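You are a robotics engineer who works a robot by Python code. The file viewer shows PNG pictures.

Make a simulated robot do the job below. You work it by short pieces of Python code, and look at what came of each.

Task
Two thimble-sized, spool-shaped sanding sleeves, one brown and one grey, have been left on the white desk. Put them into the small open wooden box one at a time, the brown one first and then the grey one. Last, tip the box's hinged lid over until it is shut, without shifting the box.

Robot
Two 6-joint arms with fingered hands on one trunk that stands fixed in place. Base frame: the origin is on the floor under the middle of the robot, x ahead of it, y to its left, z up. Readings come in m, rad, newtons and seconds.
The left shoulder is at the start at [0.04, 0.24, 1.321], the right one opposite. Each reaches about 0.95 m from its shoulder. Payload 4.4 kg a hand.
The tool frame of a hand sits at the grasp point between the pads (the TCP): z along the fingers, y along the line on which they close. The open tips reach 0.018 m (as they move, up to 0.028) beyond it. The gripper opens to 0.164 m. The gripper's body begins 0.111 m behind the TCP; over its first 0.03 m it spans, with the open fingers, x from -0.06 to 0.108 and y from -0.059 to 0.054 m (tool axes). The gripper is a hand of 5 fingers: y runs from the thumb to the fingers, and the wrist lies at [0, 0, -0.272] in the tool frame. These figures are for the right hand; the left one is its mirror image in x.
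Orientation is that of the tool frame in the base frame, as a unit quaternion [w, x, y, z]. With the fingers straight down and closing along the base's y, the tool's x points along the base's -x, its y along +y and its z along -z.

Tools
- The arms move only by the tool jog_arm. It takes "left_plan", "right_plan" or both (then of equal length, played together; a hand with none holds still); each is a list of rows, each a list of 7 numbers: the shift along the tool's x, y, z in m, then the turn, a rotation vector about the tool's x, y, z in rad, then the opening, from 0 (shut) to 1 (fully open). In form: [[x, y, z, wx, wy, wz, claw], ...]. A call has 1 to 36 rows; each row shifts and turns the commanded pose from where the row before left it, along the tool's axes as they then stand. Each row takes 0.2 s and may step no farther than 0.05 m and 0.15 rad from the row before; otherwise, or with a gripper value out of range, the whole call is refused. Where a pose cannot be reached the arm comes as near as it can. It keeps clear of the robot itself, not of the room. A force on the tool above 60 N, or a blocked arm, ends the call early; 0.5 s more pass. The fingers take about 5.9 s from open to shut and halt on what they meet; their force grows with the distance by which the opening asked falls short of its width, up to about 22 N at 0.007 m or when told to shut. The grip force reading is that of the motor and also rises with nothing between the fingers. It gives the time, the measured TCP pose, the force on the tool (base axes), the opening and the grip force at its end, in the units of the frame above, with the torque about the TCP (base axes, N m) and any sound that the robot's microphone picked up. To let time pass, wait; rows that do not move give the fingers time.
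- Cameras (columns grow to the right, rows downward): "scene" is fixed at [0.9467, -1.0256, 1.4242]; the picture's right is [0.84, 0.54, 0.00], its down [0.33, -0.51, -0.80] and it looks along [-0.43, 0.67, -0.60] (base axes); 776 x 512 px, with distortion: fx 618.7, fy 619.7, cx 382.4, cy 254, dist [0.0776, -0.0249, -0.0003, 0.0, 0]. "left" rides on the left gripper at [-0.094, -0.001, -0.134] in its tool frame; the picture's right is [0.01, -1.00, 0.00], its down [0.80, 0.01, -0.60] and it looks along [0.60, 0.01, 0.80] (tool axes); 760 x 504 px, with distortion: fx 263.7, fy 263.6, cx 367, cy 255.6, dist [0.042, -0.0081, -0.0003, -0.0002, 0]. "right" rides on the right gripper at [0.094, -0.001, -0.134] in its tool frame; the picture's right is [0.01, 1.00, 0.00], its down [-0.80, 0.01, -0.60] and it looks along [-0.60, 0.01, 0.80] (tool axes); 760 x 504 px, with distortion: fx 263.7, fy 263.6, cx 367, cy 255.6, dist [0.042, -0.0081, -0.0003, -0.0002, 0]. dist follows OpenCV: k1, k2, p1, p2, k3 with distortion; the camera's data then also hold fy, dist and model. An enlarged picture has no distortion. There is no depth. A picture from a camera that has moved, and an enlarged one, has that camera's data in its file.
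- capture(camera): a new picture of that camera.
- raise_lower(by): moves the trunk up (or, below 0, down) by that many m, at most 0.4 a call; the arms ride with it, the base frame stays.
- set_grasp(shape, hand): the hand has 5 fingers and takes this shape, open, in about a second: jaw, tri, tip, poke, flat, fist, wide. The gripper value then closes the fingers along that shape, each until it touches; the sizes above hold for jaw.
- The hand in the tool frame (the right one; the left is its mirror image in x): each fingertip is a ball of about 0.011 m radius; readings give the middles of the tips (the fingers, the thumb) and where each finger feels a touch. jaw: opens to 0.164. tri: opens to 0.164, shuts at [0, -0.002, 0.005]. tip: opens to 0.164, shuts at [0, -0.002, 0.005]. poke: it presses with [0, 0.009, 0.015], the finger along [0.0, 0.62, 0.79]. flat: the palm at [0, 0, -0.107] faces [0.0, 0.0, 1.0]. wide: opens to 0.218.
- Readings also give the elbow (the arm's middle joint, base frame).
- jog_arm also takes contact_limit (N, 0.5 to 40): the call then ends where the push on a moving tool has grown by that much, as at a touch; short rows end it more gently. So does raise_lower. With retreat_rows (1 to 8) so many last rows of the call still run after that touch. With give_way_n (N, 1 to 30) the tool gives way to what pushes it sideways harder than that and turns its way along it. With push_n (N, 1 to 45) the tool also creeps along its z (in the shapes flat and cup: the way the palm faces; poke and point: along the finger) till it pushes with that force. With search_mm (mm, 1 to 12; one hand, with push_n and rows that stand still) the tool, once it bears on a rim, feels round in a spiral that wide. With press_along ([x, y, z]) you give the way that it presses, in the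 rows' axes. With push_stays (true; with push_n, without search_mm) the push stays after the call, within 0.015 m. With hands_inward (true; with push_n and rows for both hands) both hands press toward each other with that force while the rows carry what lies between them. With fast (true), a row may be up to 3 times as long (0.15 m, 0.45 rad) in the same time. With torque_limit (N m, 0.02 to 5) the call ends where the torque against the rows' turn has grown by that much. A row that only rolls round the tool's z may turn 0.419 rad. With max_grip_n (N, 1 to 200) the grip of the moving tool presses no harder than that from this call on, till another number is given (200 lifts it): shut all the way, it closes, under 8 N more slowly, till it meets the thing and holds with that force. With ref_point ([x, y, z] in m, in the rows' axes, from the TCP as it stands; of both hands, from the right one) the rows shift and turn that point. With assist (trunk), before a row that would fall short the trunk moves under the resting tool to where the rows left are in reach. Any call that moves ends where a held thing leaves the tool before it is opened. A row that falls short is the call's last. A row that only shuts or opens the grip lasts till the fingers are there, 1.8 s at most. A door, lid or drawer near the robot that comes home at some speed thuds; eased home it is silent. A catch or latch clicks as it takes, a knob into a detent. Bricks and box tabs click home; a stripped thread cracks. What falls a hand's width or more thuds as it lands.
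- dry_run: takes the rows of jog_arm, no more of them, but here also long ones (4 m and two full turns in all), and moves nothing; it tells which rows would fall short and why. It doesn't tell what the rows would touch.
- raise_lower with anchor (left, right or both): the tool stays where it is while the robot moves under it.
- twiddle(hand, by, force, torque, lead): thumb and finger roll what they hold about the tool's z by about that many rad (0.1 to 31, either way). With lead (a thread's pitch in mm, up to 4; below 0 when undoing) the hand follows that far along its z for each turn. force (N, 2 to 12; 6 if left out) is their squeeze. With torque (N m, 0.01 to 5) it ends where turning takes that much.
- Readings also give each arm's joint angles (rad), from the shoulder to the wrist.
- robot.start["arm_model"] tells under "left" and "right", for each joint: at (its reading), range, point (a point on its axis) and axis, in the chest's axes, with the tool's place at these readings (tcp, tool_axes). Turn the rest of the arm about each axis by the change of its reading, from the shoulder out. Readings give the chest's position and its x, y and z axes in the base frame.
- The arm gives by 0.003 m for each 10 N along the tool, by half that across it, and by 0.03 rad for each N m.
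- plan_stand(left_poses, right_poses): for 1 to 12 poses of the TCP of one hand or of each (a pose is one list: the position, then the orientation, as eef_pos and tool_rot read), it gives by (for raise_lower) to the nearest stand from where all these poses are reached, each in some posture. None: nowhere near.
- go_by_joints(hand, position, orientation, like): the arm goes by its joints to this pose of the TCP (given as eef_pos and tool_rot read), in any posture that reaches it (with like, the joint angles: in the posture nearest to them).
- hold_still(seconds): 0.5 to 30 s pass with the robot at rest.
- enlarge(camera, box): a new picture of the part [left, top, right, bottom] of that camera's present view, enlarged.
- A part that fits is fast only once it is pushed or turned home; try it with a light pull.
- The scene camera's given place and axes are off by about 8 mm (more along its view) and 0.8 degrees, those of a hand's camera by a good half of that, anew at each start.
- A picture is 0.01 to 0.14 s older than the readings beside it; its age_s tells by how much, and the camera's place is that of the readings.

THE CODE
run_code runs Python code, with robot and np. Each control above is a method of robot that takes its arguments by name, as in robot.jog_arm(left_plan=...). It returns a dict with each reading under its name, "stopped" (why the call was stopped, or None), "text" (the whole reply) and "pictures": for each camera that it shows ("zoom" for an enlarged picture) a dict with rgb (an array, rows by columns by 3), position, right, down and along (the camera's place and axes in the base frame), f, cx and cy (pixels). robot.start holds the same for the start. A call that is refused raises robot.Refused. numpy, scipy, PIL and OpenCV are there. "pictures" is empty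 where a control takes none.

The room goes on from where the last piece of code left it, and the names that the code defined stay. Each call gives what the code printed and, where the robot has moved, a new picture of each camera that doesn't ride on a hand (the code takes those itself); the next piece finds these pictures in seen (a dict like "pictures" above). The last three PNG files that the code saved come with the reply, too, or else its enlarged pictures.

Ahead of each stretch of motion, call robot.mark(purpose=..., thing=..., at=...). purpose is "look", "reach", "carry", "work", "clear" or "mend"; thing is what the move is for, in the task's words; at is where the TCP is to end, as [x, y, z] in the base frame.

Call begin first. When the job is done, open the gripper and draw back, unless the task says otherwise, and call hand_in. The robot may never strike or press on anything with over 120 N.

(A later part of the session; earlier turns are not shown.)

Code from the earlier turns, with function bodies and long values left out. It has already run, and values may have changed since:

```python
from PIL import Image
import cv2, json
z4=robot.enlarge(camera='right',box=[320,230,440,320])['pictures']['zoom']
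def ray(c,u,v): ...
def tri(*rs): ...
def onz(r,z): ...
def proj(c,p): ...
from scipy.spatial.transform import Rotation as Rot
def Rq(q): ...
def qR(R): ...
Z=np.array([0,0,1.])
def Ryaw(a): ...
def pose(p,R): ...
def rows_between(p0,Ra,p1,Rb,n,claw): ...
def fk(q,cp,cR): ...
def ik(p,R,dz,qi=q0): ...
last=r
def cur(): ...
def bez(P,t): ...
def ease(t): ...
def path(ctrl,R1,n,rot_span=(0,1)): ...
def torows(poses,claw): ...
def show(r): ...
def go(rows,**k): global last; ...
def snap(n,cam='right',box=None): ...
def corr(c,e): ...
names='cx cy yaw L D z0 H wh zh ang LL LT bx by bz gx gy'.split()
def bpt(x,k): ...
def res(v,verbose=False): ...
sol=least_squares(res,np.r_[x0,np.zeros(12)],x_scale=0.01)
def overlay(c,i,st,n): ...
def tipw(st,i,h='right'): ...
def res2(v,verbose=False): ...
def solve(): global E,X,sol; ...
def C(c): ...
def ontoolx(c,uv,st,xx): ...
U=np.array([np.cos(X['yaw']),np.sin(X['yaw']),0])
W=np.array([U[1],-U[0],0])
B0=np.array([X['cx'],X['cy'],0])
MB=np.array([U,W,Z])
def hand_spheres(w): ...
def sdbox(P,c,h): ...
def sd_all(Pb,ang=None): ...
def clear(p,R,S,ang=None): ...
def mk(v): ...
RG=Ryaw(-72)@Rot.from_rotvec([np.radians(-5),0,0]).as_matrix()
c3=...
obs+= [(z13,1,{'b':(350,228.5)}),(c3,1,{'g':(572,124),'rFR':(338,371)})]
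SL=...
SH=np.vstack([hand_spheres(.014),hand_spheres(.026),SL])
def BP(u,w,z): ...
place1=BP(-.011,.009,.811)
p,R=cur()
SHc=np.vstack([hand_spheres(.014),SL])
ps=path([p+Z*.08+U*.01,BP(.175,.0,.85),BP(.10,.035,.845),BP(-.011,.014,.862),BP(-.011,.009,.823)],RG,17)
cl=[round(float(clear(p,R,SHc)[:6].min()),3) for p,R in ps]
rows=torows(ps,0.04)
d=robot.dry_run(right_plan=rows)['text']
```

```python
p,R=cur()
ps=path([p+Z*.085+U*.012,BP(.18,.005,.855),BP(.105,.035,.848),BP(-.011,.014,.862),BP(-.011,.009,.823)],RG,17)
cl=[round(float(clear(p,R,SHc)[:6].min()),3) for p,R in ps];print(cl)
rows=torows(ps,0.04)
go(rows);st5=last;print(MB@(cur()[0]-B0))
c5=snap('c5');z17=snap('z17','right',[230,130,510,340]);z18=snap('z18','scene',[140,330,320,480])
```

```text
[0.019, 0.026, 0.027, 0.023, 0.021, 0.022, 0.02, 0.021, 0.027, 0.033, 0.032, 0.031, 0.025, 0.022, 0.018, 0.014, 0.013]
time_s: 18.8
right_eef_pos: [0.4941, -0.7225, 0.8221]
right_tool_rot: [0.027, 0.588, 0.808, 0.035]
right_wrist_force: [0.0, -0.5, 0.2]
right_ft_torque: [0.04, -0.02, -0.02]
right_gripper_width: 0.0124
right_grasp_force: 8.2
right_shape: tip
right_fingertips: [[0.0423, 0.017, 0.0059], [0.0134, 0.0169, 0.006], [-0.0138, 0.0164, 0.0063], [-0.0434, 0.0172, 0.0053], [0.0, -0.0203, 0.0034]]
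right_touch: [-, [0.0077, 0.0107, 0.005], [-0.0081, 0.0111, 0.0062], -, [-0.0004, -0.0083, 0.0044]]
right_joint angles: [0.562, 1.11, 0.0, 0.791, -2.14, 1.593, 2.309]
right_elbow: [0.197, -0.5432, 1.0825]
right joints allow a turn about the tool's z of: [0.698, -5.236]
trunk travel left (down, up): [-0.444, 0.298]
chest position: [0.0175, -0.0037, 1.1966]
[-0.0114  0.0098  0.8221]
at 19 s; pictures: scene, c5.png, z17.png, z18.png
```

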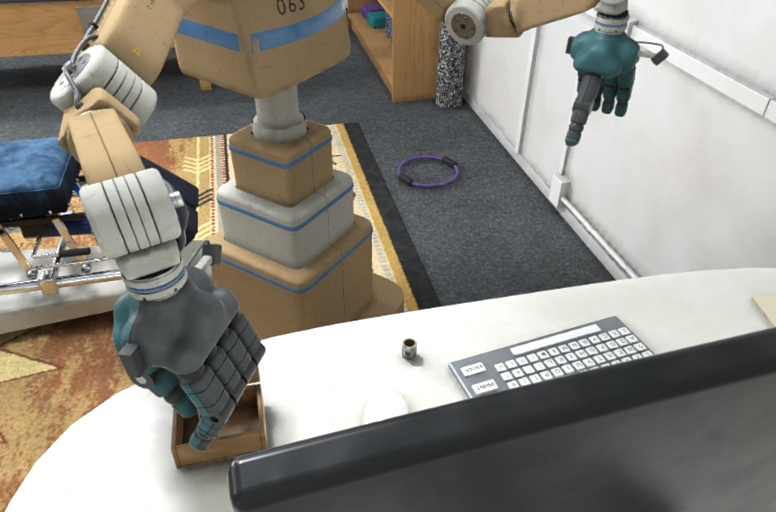

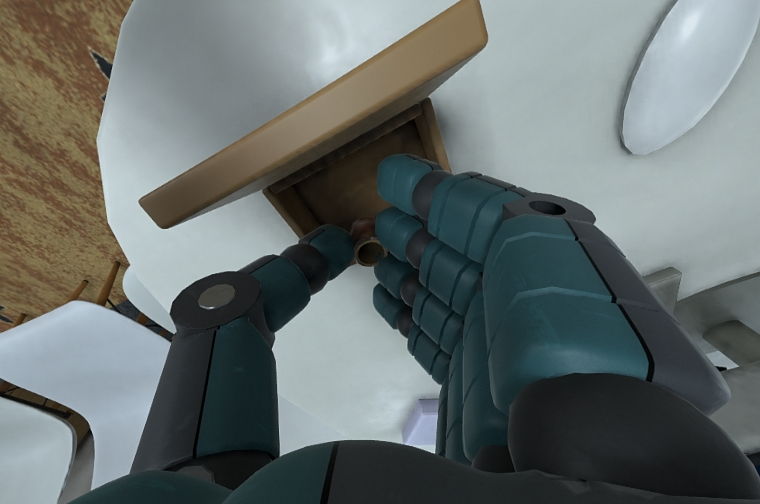

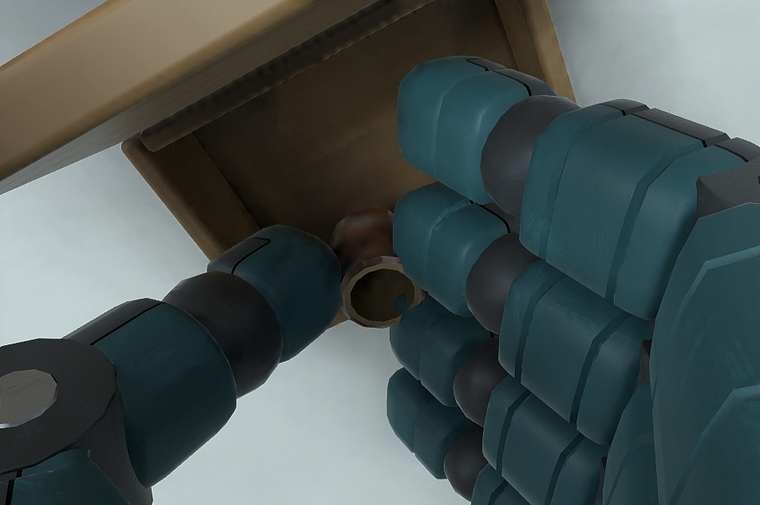

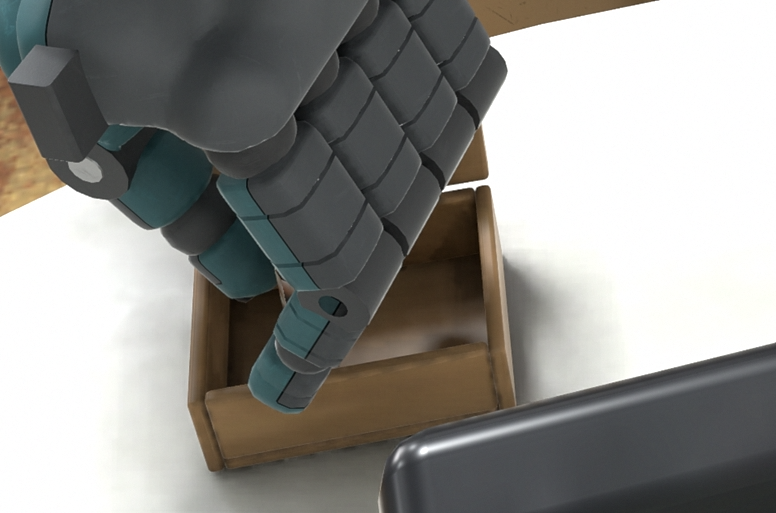

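```python
d5={'lotL':(137,200),'litL':(162,230),'litR':(489,43),'rBL':(262,190),'rBR':(429,96)}
for k,uv in d5.items(): print(k,proj(C(c5),bpt(sol.x,k)),uv)
obs+=[(c5,1,d5)];solve()
U=np.array([np.cos(X['yaw']),np.sin(X['yaw']),0]);W=np.array([U[1],-U[0],0]);B0=np.array([X['cx'],X['cy'],0]);MB=np.array([U,W,Z])
print(MB@(cur()[0]-B0))
print(clear(BP(-.011,.007,.811),RG,SH).min(1))
```

```text
lotL [134.6532 200.4544] (137, 200)
litL [160.2085 230.0028] (162, 230)
litR [485.3706  43.2481] (489, 43)
rBL [261.0789 193.2589] (262, 190)
rBR [429.0784  99.436 ] (429, 96)
tip 1 [ 0.3 -0.4]
tip 1 [0.1 0.4]
tip 1 [-1.9  1.6]
tip 0 [0.7 0.2]
tip 0 [1.1 0.6]
tip 0 [-1.8 -2.1]
tip 0 [0.3 1.4]
tip 0 [-0.4  1.9]
tip 0 [ 0.7 -0.1]
tip 0 [1.2 1.3]
tip 0 [-0. -1.]
tip 0 [1.6 0.1]
[('cx', 0.4943, 0.0004), ('cy', -0.7065, 0.0005), ('yaw', 0.7823, 0.0034), ('L', 0.0544, 0.0002), ('D', 0.039, 0.0004), ('z0', 0.7516, 0.0012), ('H', 0.7918, 0.0009), ('wh', -0.0407, 0.0007), ('zh', 0.7916, 0.001), ('ang', 0.2625, 0.0074), ('LL', 0.0792, 0.0008), ('LT', 0.0108, 0.0005), ('bx', 0.5371, 0.0004), ('by', -0.5515, 0.0004), ('bz', 0.7789, 0.0008), ('gx', 0.6287, 0.0006), ('gy', -0.4601, 0.0006)]
[-0.0058  0.0004  0.0053  0.0051  0.0065  0.0065  0.0022 -0.0019  0.0057
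 -0.0002 -0.0005  0.0031]
[-0.0114  0.0112  0.8221]
[0.0114 0.0054 0.0031 0.0055 0.0241 0.0084 0.0321]
at 19 s; pictures: none, as the robot has not moved
```

```python
ps=path([BP(-.011,.008,.8105)],RG,4)
go(torows(ps,0.04),contact_limit=3);print(MB@(cur()[0]-B0))
robot.mark(purpose='clear',thing='brown sanding sleeve',at=[float(x) for x in cur()[0]])
go([[0,0,0,0,0,0,0.165],[0,0,0,0,0,0,0.165]])
c6=snap('c6');z19=snap('z19','right',[230,110,510,320]);z20=snap('z20','scene',[140,330,320,480])
```

```text
time_s: 19.9
right_eef_pos: [0.4941, -0.7197, 0.8123]
right_tool_rot: [0.027, 0.587, 0.808, 0.035]
right_wrist_force: [-0.8, -0.5, -0.7]
right_ft_torque: [0.0, 0.02, 0.0]
right_gripper_width: 0.0124
right_grasp_force: 8.1
right_shape: tip
right_fingertips: [[0.0423, 0.017, 0.0059], [0.0134, 0.0169, 0.006], [-0.0138, 0.0164, 0.0063], [-0.0434, 0.0172, 0.0053], [0.0, -0.0203, 0.0034]]
right_touch: [-, [0.0061, 0.0116, 0.0057], [-0.0083, 0.0106, 0.0059], -, [0.0002, -0.0082, 0.0036]]
right_joint angles: [0.548, 1.101, 0.0, 0.798, -2.14, 1.58, 2.313]
right_elbow: [0.1891, -0.5394, 1.0762]
right joints allow a turn about the tool's z of: [0.698, -5.236]
trunk travel left (down, up): [-0.444, 0.298]
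chest position: [0.0178, -0.0037, 1.1966]
[-0.0095  0.0093  0.8123]
time_s: 21.3
right_eef_pos: [0.494, -0.7198, 0.8124]
right_tool_rot: [0.027, 0.587, 0.808, 0.035]
right_wrist_force: [-0.3, 0.6, -0.3]
right_mean force: [-0.24, -0.03, -0.12]
right_ft_torque: [0.01, 0.0, 0.01]
right_gripper_width: 0.0264
right_grasp_force: 0.1
right_shape: tip
right_fingertips: [[0.0429, 0.026, 0.0067], [0.014, 0.0256, 0.0072], [-0.014, 0.0251, 0.0068], [-0.043, 0.0252, 0.0068], [0.0, -0.0276, 0.0038]]
right_joint angles: [0.548, 1.101, 0.0, 0.798, -2.138, 1.58, 2.313]
right_elbow: [0.1891, -0.5394, 1.0762]
right joints allow a turn about the tool's z of: [0.698, -5.236]
trunk travel left (down, up): [-0.444, 0.298]
chest position: [0.0177, -0.0037, 1.1966]
at 21 s; pictures: scene, c6.png, z19.png, z20.png
```

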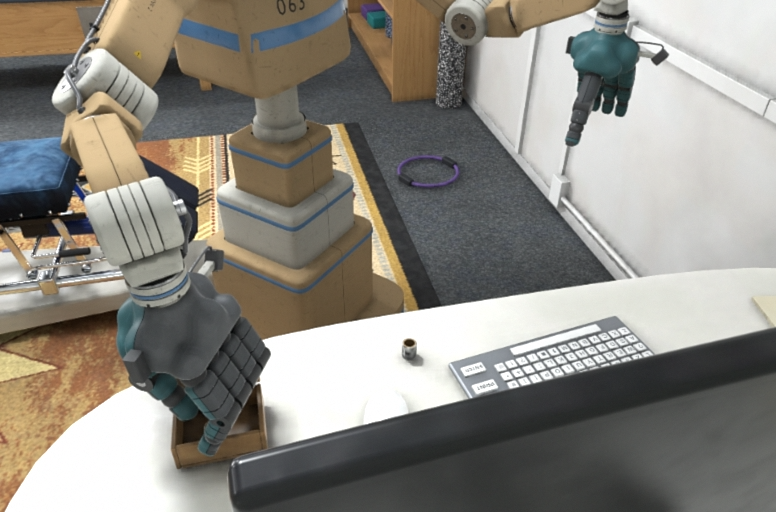

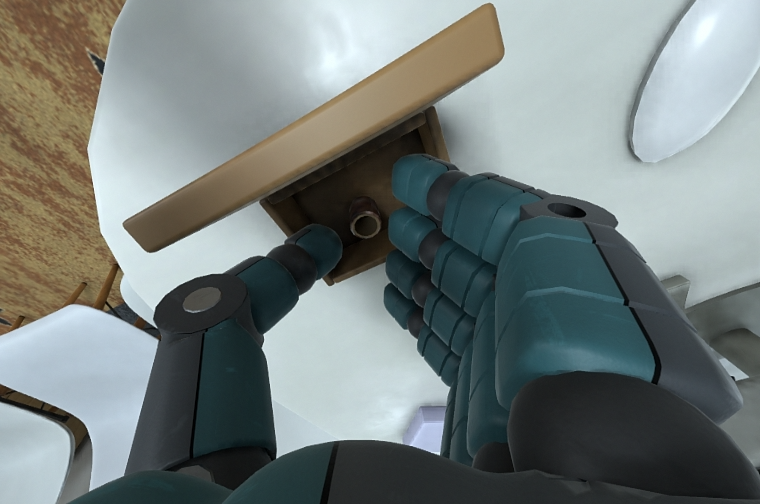

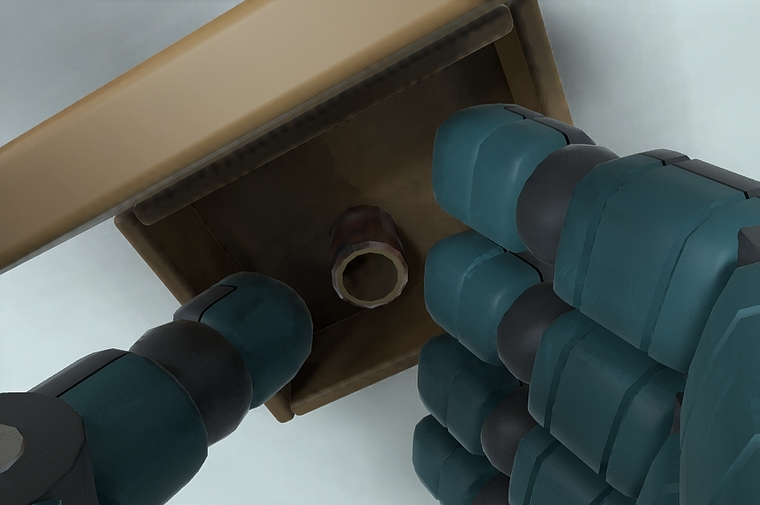

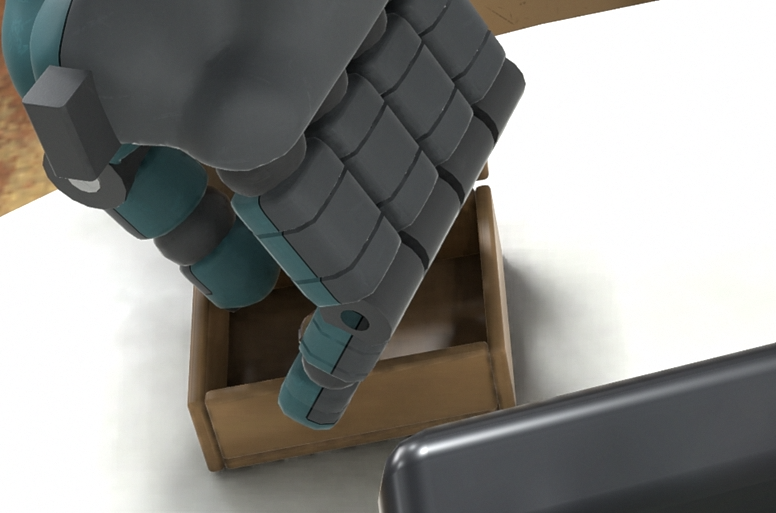

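```python
print('brown in box',MB@(onz(ray(C(z19),370,277),.786)-B0))
print('kbd',onz(ray(C(c3),628,130),.757),onz(ray(C(c3),630,210),.757),tri(ray(C(c3),630,131),ray(C(z4),560,429))[0])
gt=np.array([X['gx'],X['gy'],X['bz']]);print(MB@(gt-B0))
gtcp=gt-RG[:,1]*0.002;gtcp[2]=.776
robot.mark(purpose='reach',thing='grey sanding sleeve',at=[float(x) for x in gtcp])
p,R=cur()
ps=path([p+Z*.055+W*.006,BP(.12,.04,.85),gtcp+Z*.105,gtcp+Z*.02],RG,18)
S=hand_spheres(.042)
cl=[round(float(clear(p,R,S)[:6].min()),3) for p,R in ps];print(cl)
print(np.array([MB@(p-B0) for p,R in ps]))
rows=torows(ps,[.165]*5+[.25]*13)
d=robot.dry_run(right_plan=rows)['text'];print(d)
if d.startswith('every') and min(cl[3:])>.015:
    go(rows);st7=last;print(gtcp)
    c7=snap('c7');z21=snap('z21','right',[250,150,490,320]);z22=snap('z22','scene',[335,280,490,395])
```

```text
brown in box [-0.0076  0.01    0.786 ]
kbd [ 0.6855 -0.451   0.757 ] [ 0.7401 -0.494   0.757 ] [ 0.6695 -0.4529  0.773 ]
[ 0.269  -0.0801  0.7789]
[0.005, 0.01, 0.023, 0.027, 0.029, 0.029, 0.025, 0.02, 0.025, 0.041, 0.06, 0.08, 0.099, 0.114, 0.125, 0.13, 0.132, 0.132]
[[-0.0094  0.0096  0.8154]
 [-0.0071  0.0109  0.8237]
 [ 0.0015  0.0128  0.8339]
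 [ 0.0173  0.014   0.8422]
 [ 0.0378  0.0133  0.8481]
 [ 0.0616  0.0104  0.8521]
 [ 0.0873  0.0052  0.8547]
 [ 0.114  -0.0022  0.8561]
 [ 0.1409 -0.0115  0.8564]
 [ 0.1673 -0.0223  0.8554]
 [ 0.1922 -0.0342  0.8529]
 [ 0.2151 -0.0465  0.8486]
 [ 0.2351 -0.0585  0.8419]
 [ 0.251  -0.069   0.8322]
 [ 0.2614 -0.0765  0.8199]
 [ 0.266  -0.08    0.8076]
 [ 0.2671 -0.0809  0.7991]
 [ 0.2672 -0.081   0.796 ]]
every row is in reach
right fingertips at the last pose, as now bent (base frame): [[0.635, -0.412, 0.791], [0.644, -0.439, 0.791], [0.653, -0.466, 0.791], [0.662, -0.494, 0.791], [0.598, -0.469, 0.79]]
time_s: 25.2
right_eef_pos: [0.6241, -0.4589, 0.7959]
right_tool_rot: [0.027, 0.588, 0.808, 0.034]
right_wrist_force: [0.0, 0.0, -0.1]
right_ft_torque: [0.0, 0.02, -0.01]
right_gripper_width: 0.0403
right_grasp_force: 0.0
right_shape: tip
right_fingertips: [[0.0435, 0.0322, 0.0065], [0.0134, 0.0319, 0.0075], [-0.0147, 0.0323, 0.007], [-0.0431, 0.0321, 0.0068], [0.0002, -0.0337, 0.0025]]
right_joint angles: [0.703, 0.658, 0.0, 1.134, -2.515, 1.765, 2.773]
right_elbow: [0.2708, -0.4287, 1.0009]
right joints allow a turn about the tool's z of: [0.175, -5.76]
trunk travel left (down, up): [-0.444, 0.298]
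chest position: [0.0193, -0.0022, 1.1961]
[ 0.6268 -0.4607  0.776 ]
at 25 s; pictures: scene, c7.png, z21.png, z22.png
```

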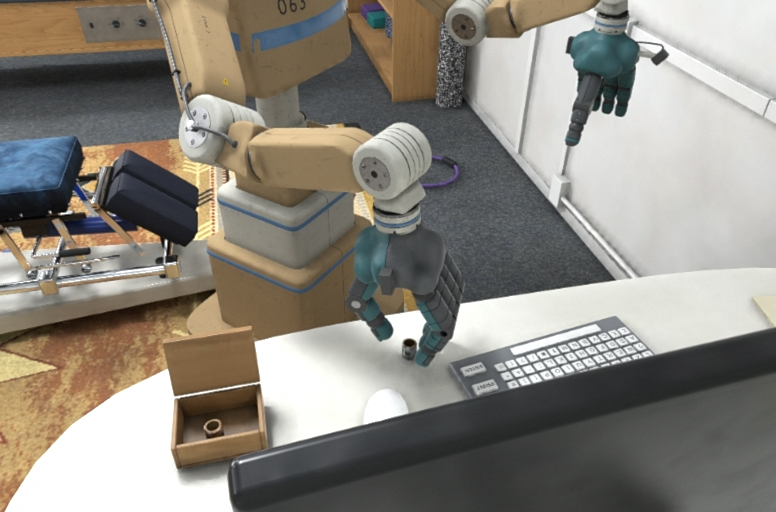

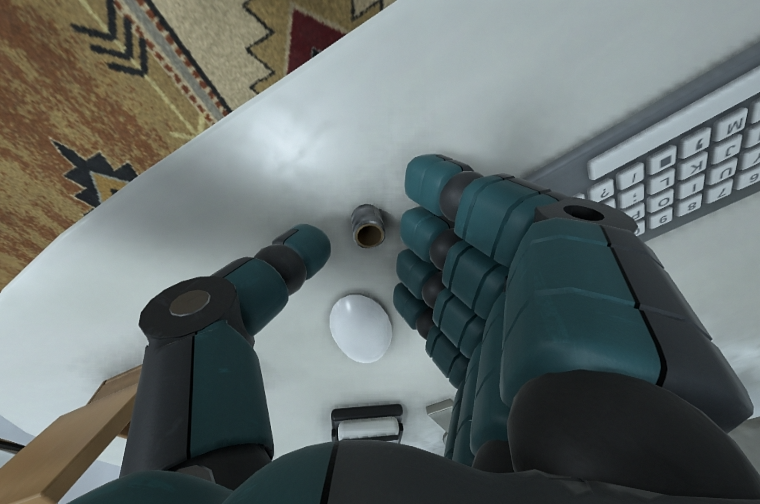

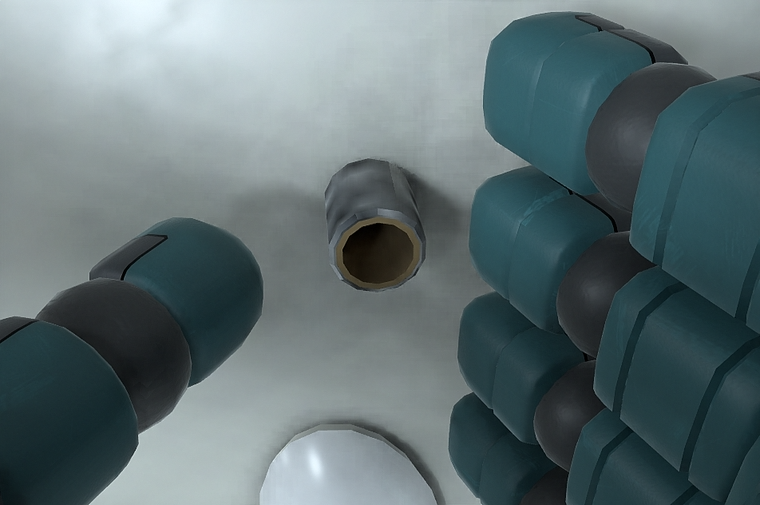

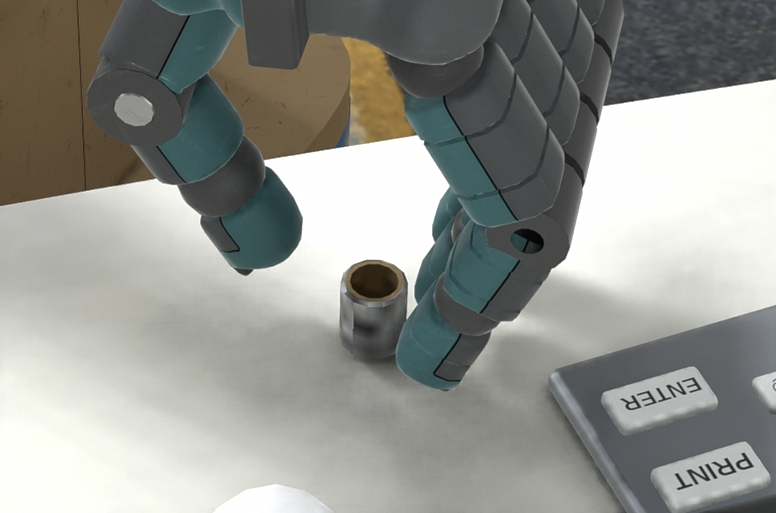

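```python
g2,e=tri(ray(C(z21),378,252),ray(C(z22),374,280));print(g2,e)
gtcp=g2-RG[:,1]*0.002;gtcp[2]=.7765
if np.linalg.norm(g2-gt)<.004:
    ps=path([gtcp],RG,5)
    rows=torows(ps,[.25,.24,.22,.2,.19])+[[0,0,0,0,0,0,0.04]]*2
    go(rows,max_grip_n=8);st8=last;print(gtcp)
    z23=snap('z23','right',[250,170,490,340]);z24=snap('z24','scene',[335,280,490,395])
```

```text
[ 0.6289 -0.46    0.7789] [4.154379562759885e-06, 4.154379562888685e-06]
time_s: 28.3
right_eef_pos: [0.626, -0.4625, 0.7759]
right_tool_rot: [0.022, 0.586, 0.809, 0.036]
right_wrist_force: [0.2, 0.1, -0.1]
right_mean force: [-0.26, 0.13, 0.23]
right_ft_torque: [-0.03, 0.03, 0.0]
right_gripper_width: 0.0144
right_grasp_force: 6.4
right_shape: tip
right_fingertips: [[0.0429, 0.0168, 0.0063], [0.0137, 0.0165, 0.0058], [-0.014, 0.0182, 0.0064], [-0.0431, 0.0173, 0.0061], [-0.0004, -0.0204, 0.0027]]
right_touch: [-, [0.0088, 0.0102, 0.0058], [-0.0085, 0.0084, 0.0054], -, [0.0013, -0.0072, 0.0039]]
right_joint angles: [0.705, 0.644, 0.0, 1.072, -2.525, 1.717, 2.744]
right_elbow: [0.2764, -0.4244, 0.9999]
right joints allow a turn about the tool's z of: [0.175, -5.585]
trunk travel left (down, up): [-0.444, 0.298]
chest position: [0.0193, -0.0022, 1.1961]
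[ 0.627  -0.4606  0.7765]
at 28 s; pictures: scene, z23.png, z24.png
```

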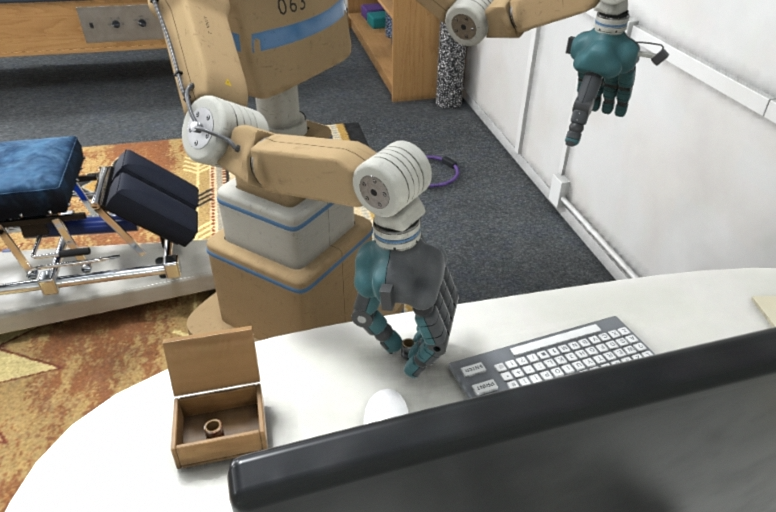

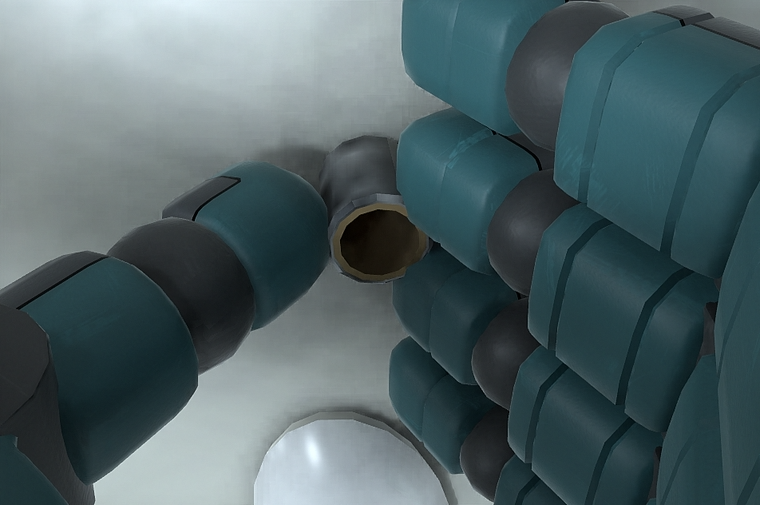

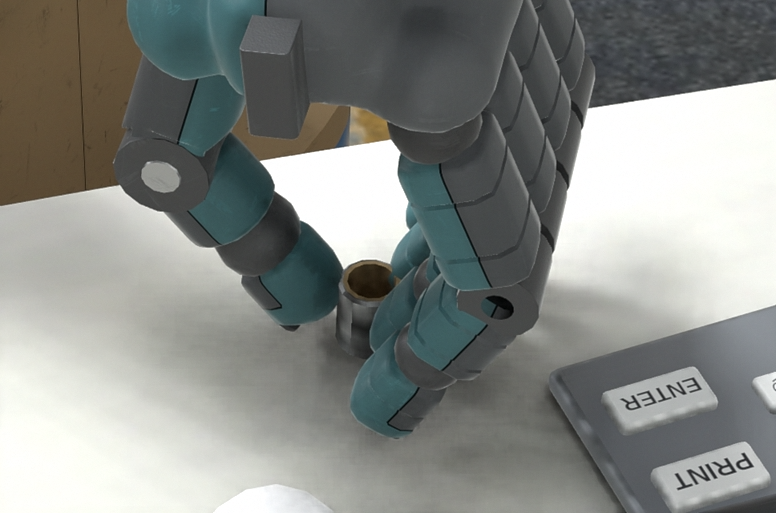

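```python
place2=BP(.023,.009,.812)
robot.mark(purpose='carry',thing='grey sanding sleeve',at=[float(x) for x in place2])
p,R=cur()
ps=path([p+Z*.10,BP(.21,-.01,.858),BP(.12,.035,.85),BP(.023,.012,.865),BP(.023,.009,.823)],RG,18)
cl=[round(float(clear(p,R,SHc)[:6].min()),3) for p,R in ps];print(cl)
rows=torows(ps,0.04)
d=robot.dry_run(right_plan=rows)['text'];print(d)
if d.startswith('every') and min(cl)>.011:
    go(rows);st9=last;print(MB@(cur()[0]-B0))
    c9=snap('c9');z25=snap('z25','right',[230,130,510,340]);z26=snap('z26','scene',[140,330,320,480])
```

```text
[0.129, 0.131, 0.132, 0.127, 0.118, 0.104, 0.087, 0.068, 0.05, 0.037, 0.032, 0.034, 0.033, 0.03, 0.025, 0.019, 0.014, 0.012]
every row is in reach
right fingertips at the last pose, as now bent (base frame): [[0.522, -0.65, 0.819], [0.531, -0.678, 0.819], [0.54, -0.705, 0.819], [0.549, -0.732, 0.819], [0.5, -0.703, 0.818]]
time_s: 32.2
right_eef_pos: [0.5171, -0.6962, 0.8228]
right_tool_rot: [0.026, 0.585, 0.81, 0.035]
right_wrist_force: [0.6, -0.1, 0.1]
right_ft_torque: [0.04, 0.0, -0.01]
right_gripper_width: 0.0145
right_grasp_force: 5.5
right_shape: tip
right_fingertips: [[0.0429, 0.0168, 0.0063], [0.0137, 0.0165, 0.0058], [-0.014, 0.0182, 0.0064], [-0.0431, 0.0173, 0.0061], [-0.0004, -0.0204, 0.0027]]
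right_touch: [-, [0.0081, 0.0101, 0.0062], [-0.0082, 0.0089, 0.005], -, [0.0001, -0.008, 0.0038]]
right_joint angles: [0.599, 1.065, 0.0, 0.824, -2.187, 1.616, 2.361]
right_elbow: [0.2057, -0.5324, 1.0782]
right joints allow a turn about the tool's z of: [0.524, -5.236]
trunk travel left (down, up): [-0.444, 0.298]
chest position: [0.0187, -0.0038, 1.1968]
[0.0234 0.0088 0.8228]
at 32 s; pictures: scene, c9.png, z25.png, z26.png
```

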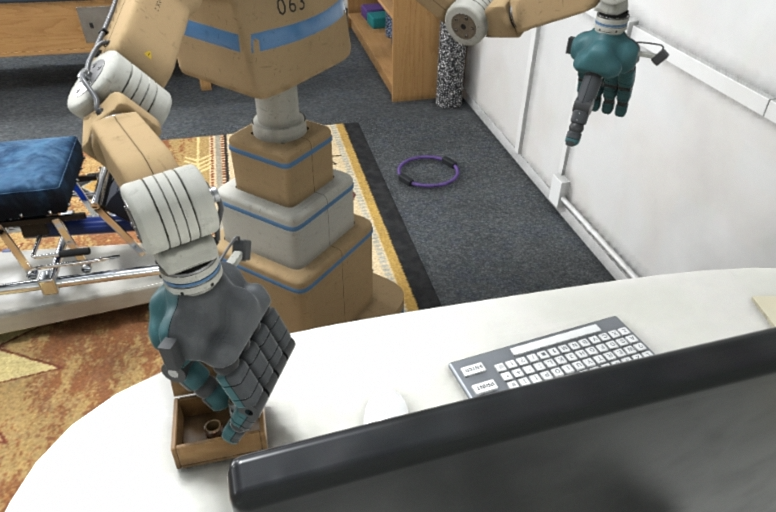

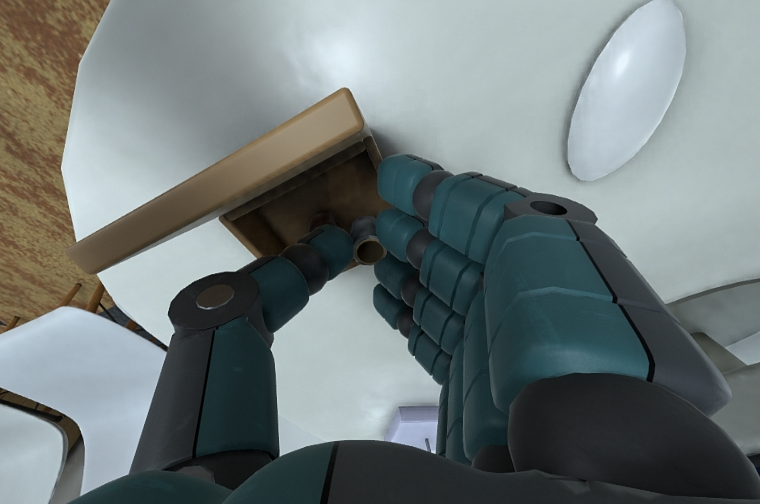

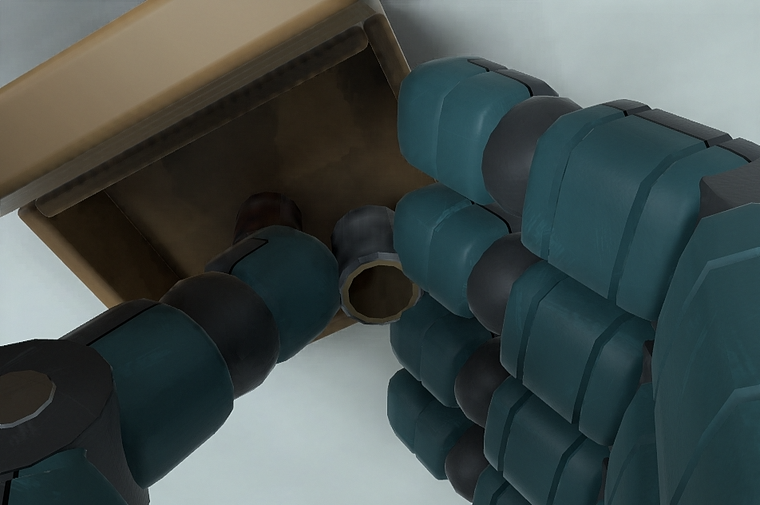

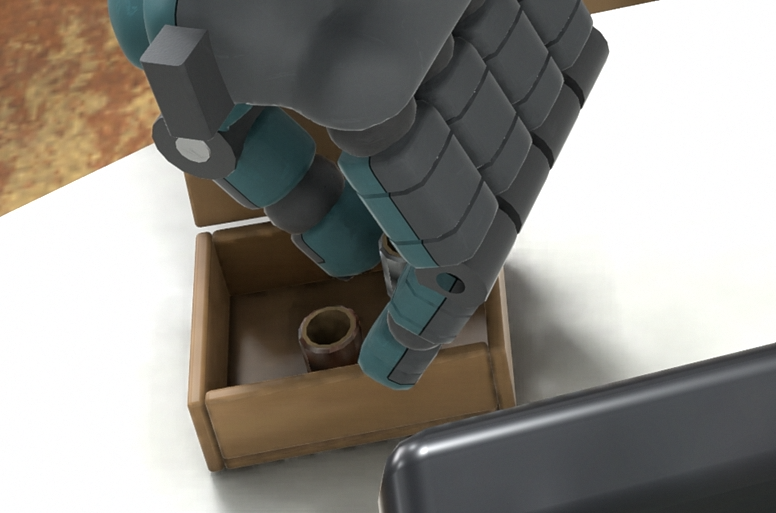

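```python
ps=path([BP(.0225,.0085,.811)],cur()[1],4)
go(torows(ps,0.04),contact_limit=3);print(MB@(cur()[0]-B0))
robot.mark(purpose='clear',thing='grey sanding sleeve',at=[float(x) for x in cur()[0]])
go([[0,0,0,0,0,0,0.165],[0,0,0,0,0,0,0.165]])
c10=snap('c10');z27=snap('z27','right',[200,110,480,320]);z28=snap('z28','scene',[140,330,320,480])
```

```text
time_s: 33.3
right_eef_pos: [0.5175, -0.6974, 0.8123]
right_tool_rot: [0.026, 0.585, 0.81, 0.035]
right_wrist_force: [-0.2, 0.2, -0.5]
right_ft_torque: [0.0, 0.0, 0.05]
right_gripper_width: 0.0145
right_grasp_force: 6.0
right_shape: tip
right_fingertips: [[0.0429, 0.0168, 0.0063], [0.0137, 0.0165, 0.0058], [-0.014, 0.0182, 0.0064], [-0.0431, 0.0173, 0.0061], [-0.0004, -0.0204, 0.0027]]
right_touch: [-, [0.0073, 0.0108, 0.0055], [-0.0078, 0.009, 0.0064], -, [0.0011, -0.0078, 0.0033]]
right_joint angles: [0.6, 1.052, 0.0, 0.798, -2.197, 1.595, 2.344]
right_elbow: [0.2092, -0.5305, 1.073]
right joints allow a turn about the tool's z of: [0.698, -5.236]
trunk travel left (down, up): [-0.444, 0.298]
chest position: [0.0186, -0.0038, 1.1968]
[0.0229 0.0099 0.8123]
time_s: 34.7
right_eef_pos: [0.5174, -0.6973, 0.8126]
right_tool_rot: [0.025, 0.585, 0.81, 0.034]
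right_wrist_force: [0.5, 0.4, -0.3]
right_mean force: [0.08, 0.01, 0.04]
right_ft_torque: [0.01, -0.02, 0.04]
right_gripper_width: 0.0268
right_grasp_force: 0.1
right_shape: tip
right_fingertips: [[0.0429, 0.0241, 0.0063], [0.0134, 0.0236, 0.0062], [-0.0141, 0.024, 0.0062], [-0.0435, 0.0239, 0.0064], [0.0, -0.027, 0.0027]]
right_joint angles: [0.6, 1.052, 0.0, 0.799, -2.197, 1.597, 2.346]
right_elbow: [0.2092, -0.5305, 1.073]
right joints allow a turn about the tool's z of: [0.698, -5.236]
trunk travel left (down, up): [-0.444, 0.298]
chest position: [0.0187, -0.0037, 1.1968]
at 35 s; pictures: scene, c10.png, z27.png, z28.png
```

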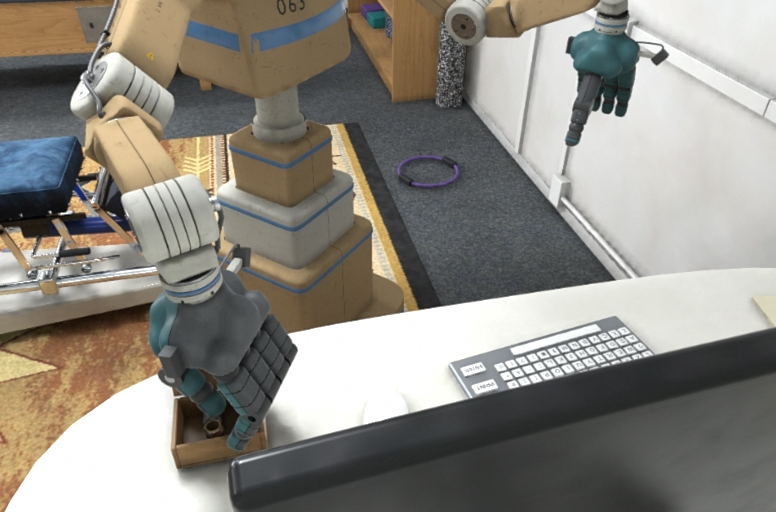

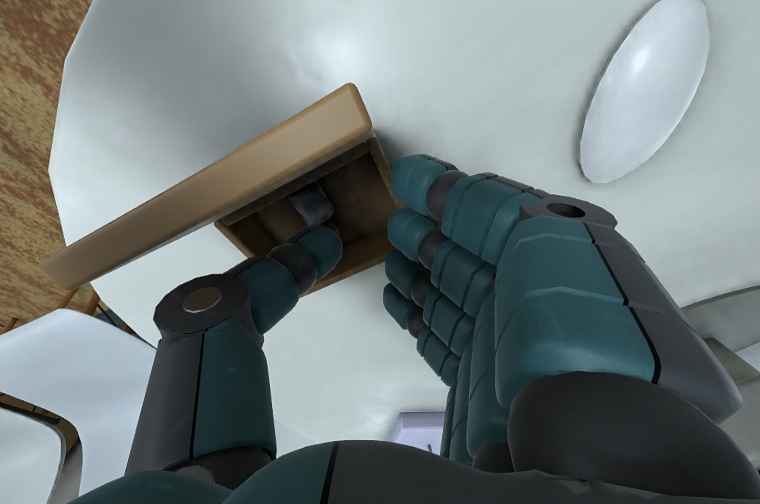

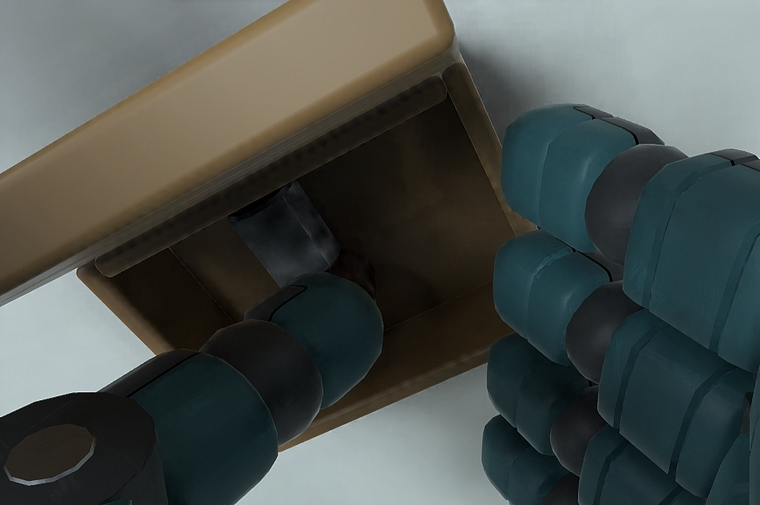

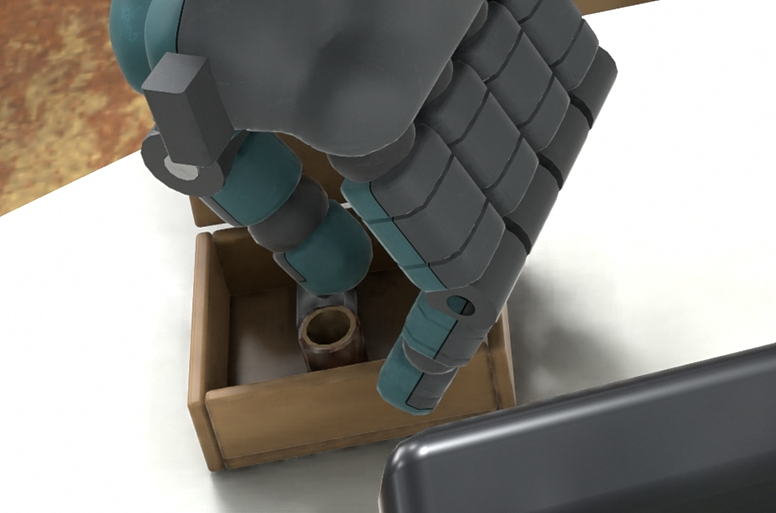

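```python
pb,e=tri(ray(C(z19),370,277),ray(C(z28),329,326));print('brown top',MB@(pb-B0),e,'rim',X['H'])
F4=np.array([-.0432,.024,.0063])
def lidpt(a,r,n,u=0.0):
    a=np.radians(a);return BP(u,X['wh']-r*np.sin(a)-n*np.cos(a),X['zh']+r*np.cos(a)-n*np.sin(a))
RL=RG
S=hand_spheres(.0268)
start=BP(.004,-.097,.851)-RL@F4;print(MB@(start-B0))
p,R=cur()
ps=path([p+Z*.06+W*.004,BP(.02,.01,.925),BP(.01,-.07,.92),start+Z*.08-W*.01,start+Z*.04-W*.012,start],RL,18)
cl=[round(float(clear(p,R,S)[:6].min()),3) for p,R in ps];print(cl)
print(np.array([MB@(p-B0) for p,R in ps]))
rows=torows(ps,0.165)
print(robot.dry_run(right_plan=rows)['text'])
```

```text
brown top [-0.0074  0.0105  0.7852] [0.00042055020954369804, 0.0004205502095435305] rim 0.79175380834695
[ 0.0017 -0.1466  0.8552]
[0.007, 0.014, 0.022, 0.024, 0.025, 0.022, 0.018, 0.016, 0.019, 0.029, 0.032, 0.029, 0.026, 0.022, 0.017, 0.014, 0.011, 0.01]
[[ 0.0229  0.01    0.815 ]
 [ 0.0228  0.0103  0.822 ]
 [ 0.0227  0.0106  0.8329]
 [ 0.0223  0.0098  0.8471]
 [ 0.0216  0.0065  0.8638]
 [ 0.0201 -0.0019  0.8811]
 [ 0.0179 -0.0165  0.896 ]
 [ 0.0153 -0.0357  0.9065]
 [ 0.0126 -0.0573  0.913 ]
 [ 0.01   -0.0797  0.9159]
 [ 0.0075 -0.1017  0.9157]
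 [ 0.0052 -0.1222  0.9117]
 [ 0.0033 -0.1392  0.903 ]
 [ 0.0022 -0.1488  0.8891]
 [ 0.0018 -0.1504  0.8751]
 [ 0.0017 -0.149   0.8643]
 [ 0.0017 -0.1473  0.8575]
 [ 0.0017 -0.1466  0.8552]]
every row is in reach
right fingertips at the last pose, as now bent (base frame): [[0.403, -0.552, 0.85], [0.412, -0.58, 0.85], [0.42, -0.607, 0.85], [0.429, -0.634, 0.85], [0.366, -0.609, 0.848]]
at 35 s; pictures: scene
```

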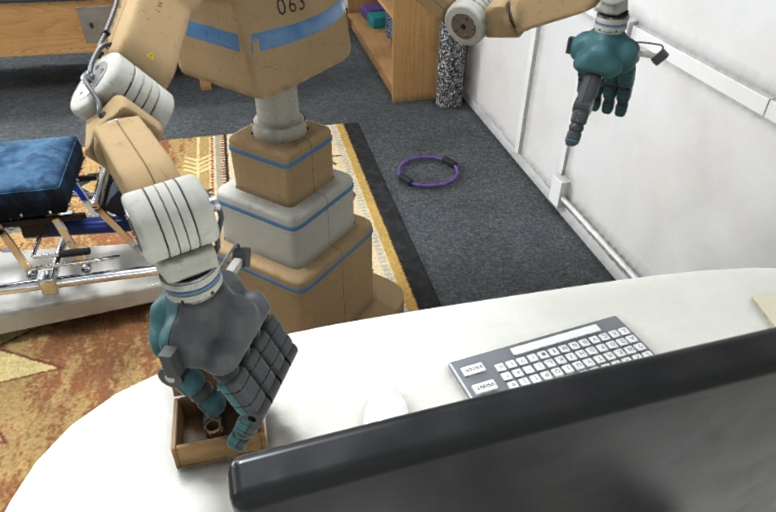

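```python
robot.mark(purpose='reach',thing="box's hinged lid",at=[float(x) for x in start])
go(rows);st11=last;print(MB@(cur()[0]-B0),clear(*cur(),S).min(1))
c11=snap('c11');z29=snap('z29','scene',[140,300,320,480])
```

```text
time_s: 39.9
right_eef_pos: [0.3913, -0.6, 0.8541]
right_tool_rot: [0.026, 0.588, 0.807, 0.036]
right_wrist_force: [0.1, -0.5, 0.2]
right_ft_torque: [-0.01, -0.01, 0.0]
right_gripper_width: 0.0268
right_grasp_force: 0.0
right_shape: tip
right_fingertips: [[0.0432, 0.0246, 0.006], [0.0141, 0.0252, 0.0061], [-0.014, 0.0259, 0.007], [-0.0435, 0.0254, 0.0061], [0.0, -0.0269, 0.0037]]
right_joint angles: [-0.15, 1.553, 0.0, 1.688, -1.587, 1.3, 2.901]
right_elbow: [0.0407, -0.5953, 1.1809]
right joints allow a turn about the tool's z of: [0.0, -5.76]
trunk travel left (down, up): [-0.444, 0.298]
chest position: [0.0167, -0.0042, 1.1959]
[ 0.002  -0.1481  0.8541] [0.0818 0.0865 0.1317 0.0709 0.0959 0.0115 0.0751]
at 40 s; pictures: scene, c11.png, z29.png
```

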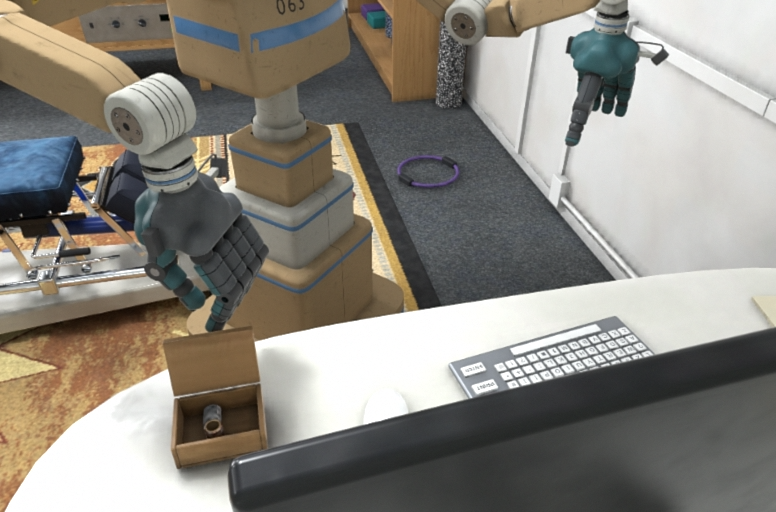

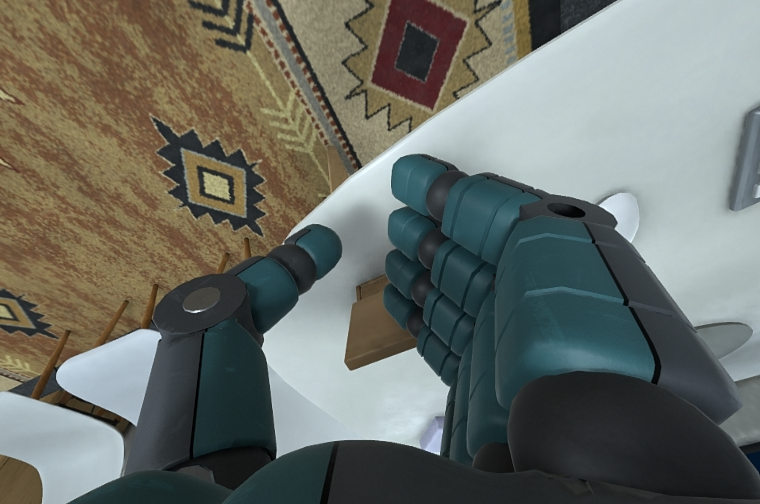

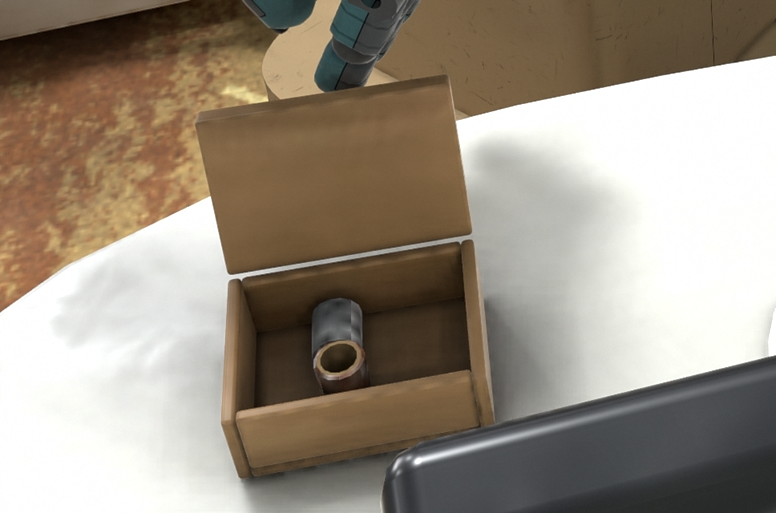

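```python
p,R=cur();F4=np.array(last['right_fingertips'][3]);t0=p+R@F4
pts=np.array([t0]+[lidpt(a,.066,.0235,.003) for a in np.linspace(12,-25,38)])
s=np.r_[0,np.cumsum(np.linalg.norm(np.diff(pts,axis=0),axis=1))];n=14;print(s[-1])
ps=[(np.array([np.interp(s[-1]*i/n,s,pts[:,k]) for k in range(3)])-R@F4,R) for i in range(1,n+1)]
robot.mark(purpose='work',thing="box's hinged lid",at=[float(x) for x in ps[-1][0]])
go(torows(ps,0.165),contact_limit=4);print(MB@(cur()[0]+cur()[1]@F4-B0))
c12=snap('c12');z30=snap('z30','scene',[140,300,320,480])
```

```text
0.06562356731190606
time_s: 43.1
right_eef_pos: [0.4351, -0.6476, 0.8638]
right_tool_rot: [0.026, 0.588, 0.807, 0.037]
right_wrist_force: [-0.6, 0.2, -1.0]
right_ft_torque: [0.02, 0.01, 0.03]
right_gripper_width: 0.0268
right_grasp_force: 0.0
right_shape: tip
right_fingertips: [[0.0432, 0.0246, 0.006], [0.0141, 0.0252, 0.0061], [-0.014, 0.0259, 0.007], [-0.0435, 0.0254, 0.0061], [0.0, -0.0269, 0.0037]]
right_joint angles: [0.136, 1.361, 0.0, 1.421, -1.754, 1.545, 2.724]
right_elbow: [0.0832, -0.5863, 1.123]
right joints allow a turn about the tool's z of: [0.175, -5.585]
trunk travel left (down, up): [-0.444, 0.298]
chest position: [0.0172, -0.0031, 1.1965]
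[ 0.0028 -0.033   0.86  ]
at 43 s; pictures: scene, c12.png, z30.png
```

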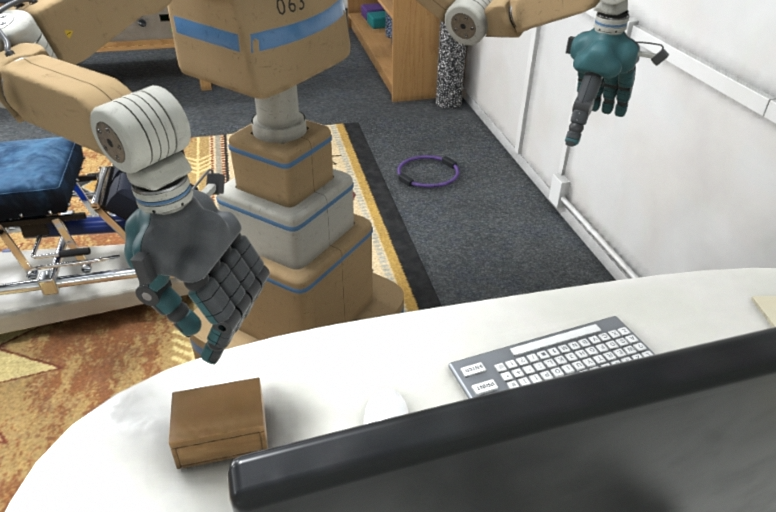

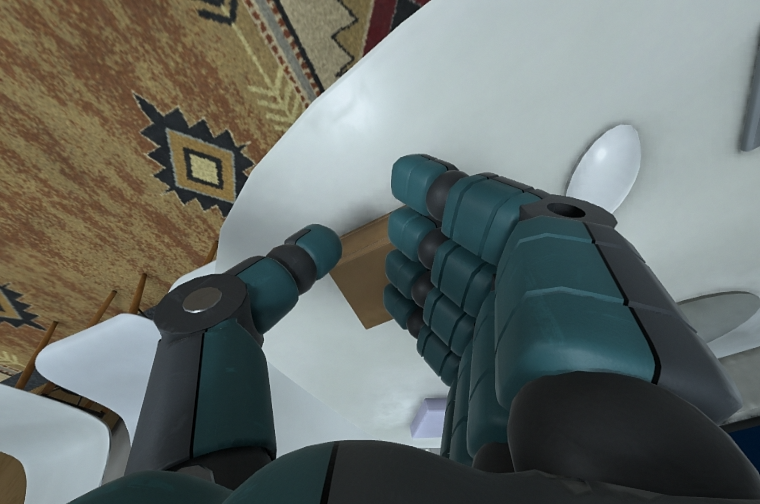

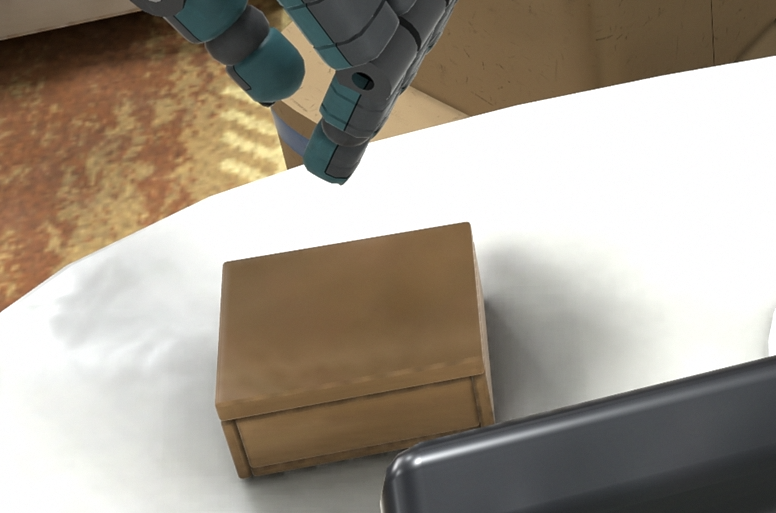

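```python
end=np.array([0.40,-0.57,0.96])
robot.mark(purpose='clear',thing='wooden box',at=[float(x) for x in end])
ps=path([end],Ryaw(-55),16);rows=torows(ps,1.0)
d=robot.dry_run(right_plan=rows)['text'];print(d)
if d.startswith('every'):
    go(rows)
    z31=snap('z31','scene',[155,370,285,475]);c13=snap('c13')
    xs=sol.x.copy();xs[names.index('ang')]=-np.pi/2
    im=z31['rgb'].copy()
    for k in ('lotL','lotR','litL','dFL','lobL','lobR'): cv2.circle(im,tuple(int(a) for a in proj(C(z31),bpt(xs,k))),3,(255,0,0),-1)
    Image.fromarray(im).save('z31.png')
    uv=proj(C(c13),BP(0,0,.78));z32=snap('z32','right',[uv[0]-75,uv[1]-55,uv[0]+75,uv[1]+55])
```

```text
every row is in reach
right fingertips at the last pose, as now bent (base frame): [[0.396, -0.52, 0.955], [0.413, -0.544, 0.955], [0.429, -0.567, 0.955], [0.446, -0.591, 0.955], [0.378, -0.586, 0.958]]
time_s: 47.7
right_eef_pos: [0.3998, -0.568, 0.9601]
right_tool_rot: [-0.001, 0.461, 0.888, -0.001]
right_wrist_force: [-0.2, -0.1, -0.3]
right_ft_torque: [-0.04, -0.04, 0.01]
right_gripper_width: 0.1636
right_grasp_force: 0.1
right_shape: tip
right_fingertips: [[0.0422, 0.0931, 0.0061], [0.0137, 0.0929, 0.0061], [-0.0133, 0.0936, 0.0059], [-0.0424, 0.0941, 0.0065], [-0.0007, -0.0969, 0.0032]]
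right_joint angles: [0.044, 1.686, 0.0, 1.738, -1.461, 1.552, 2.709]
right_elbow: [0.0654, -0.5923, 1.2321]
right joints allow a turn about the tool's z of: [0.175, -5.585]
trunk travel left (down, up): [-0.444, 0.298]
chest position: [0.0168, -0.0026, 1.1966]
at 48 s; pictures: scene, c13.png, z31.png, z32.png
```

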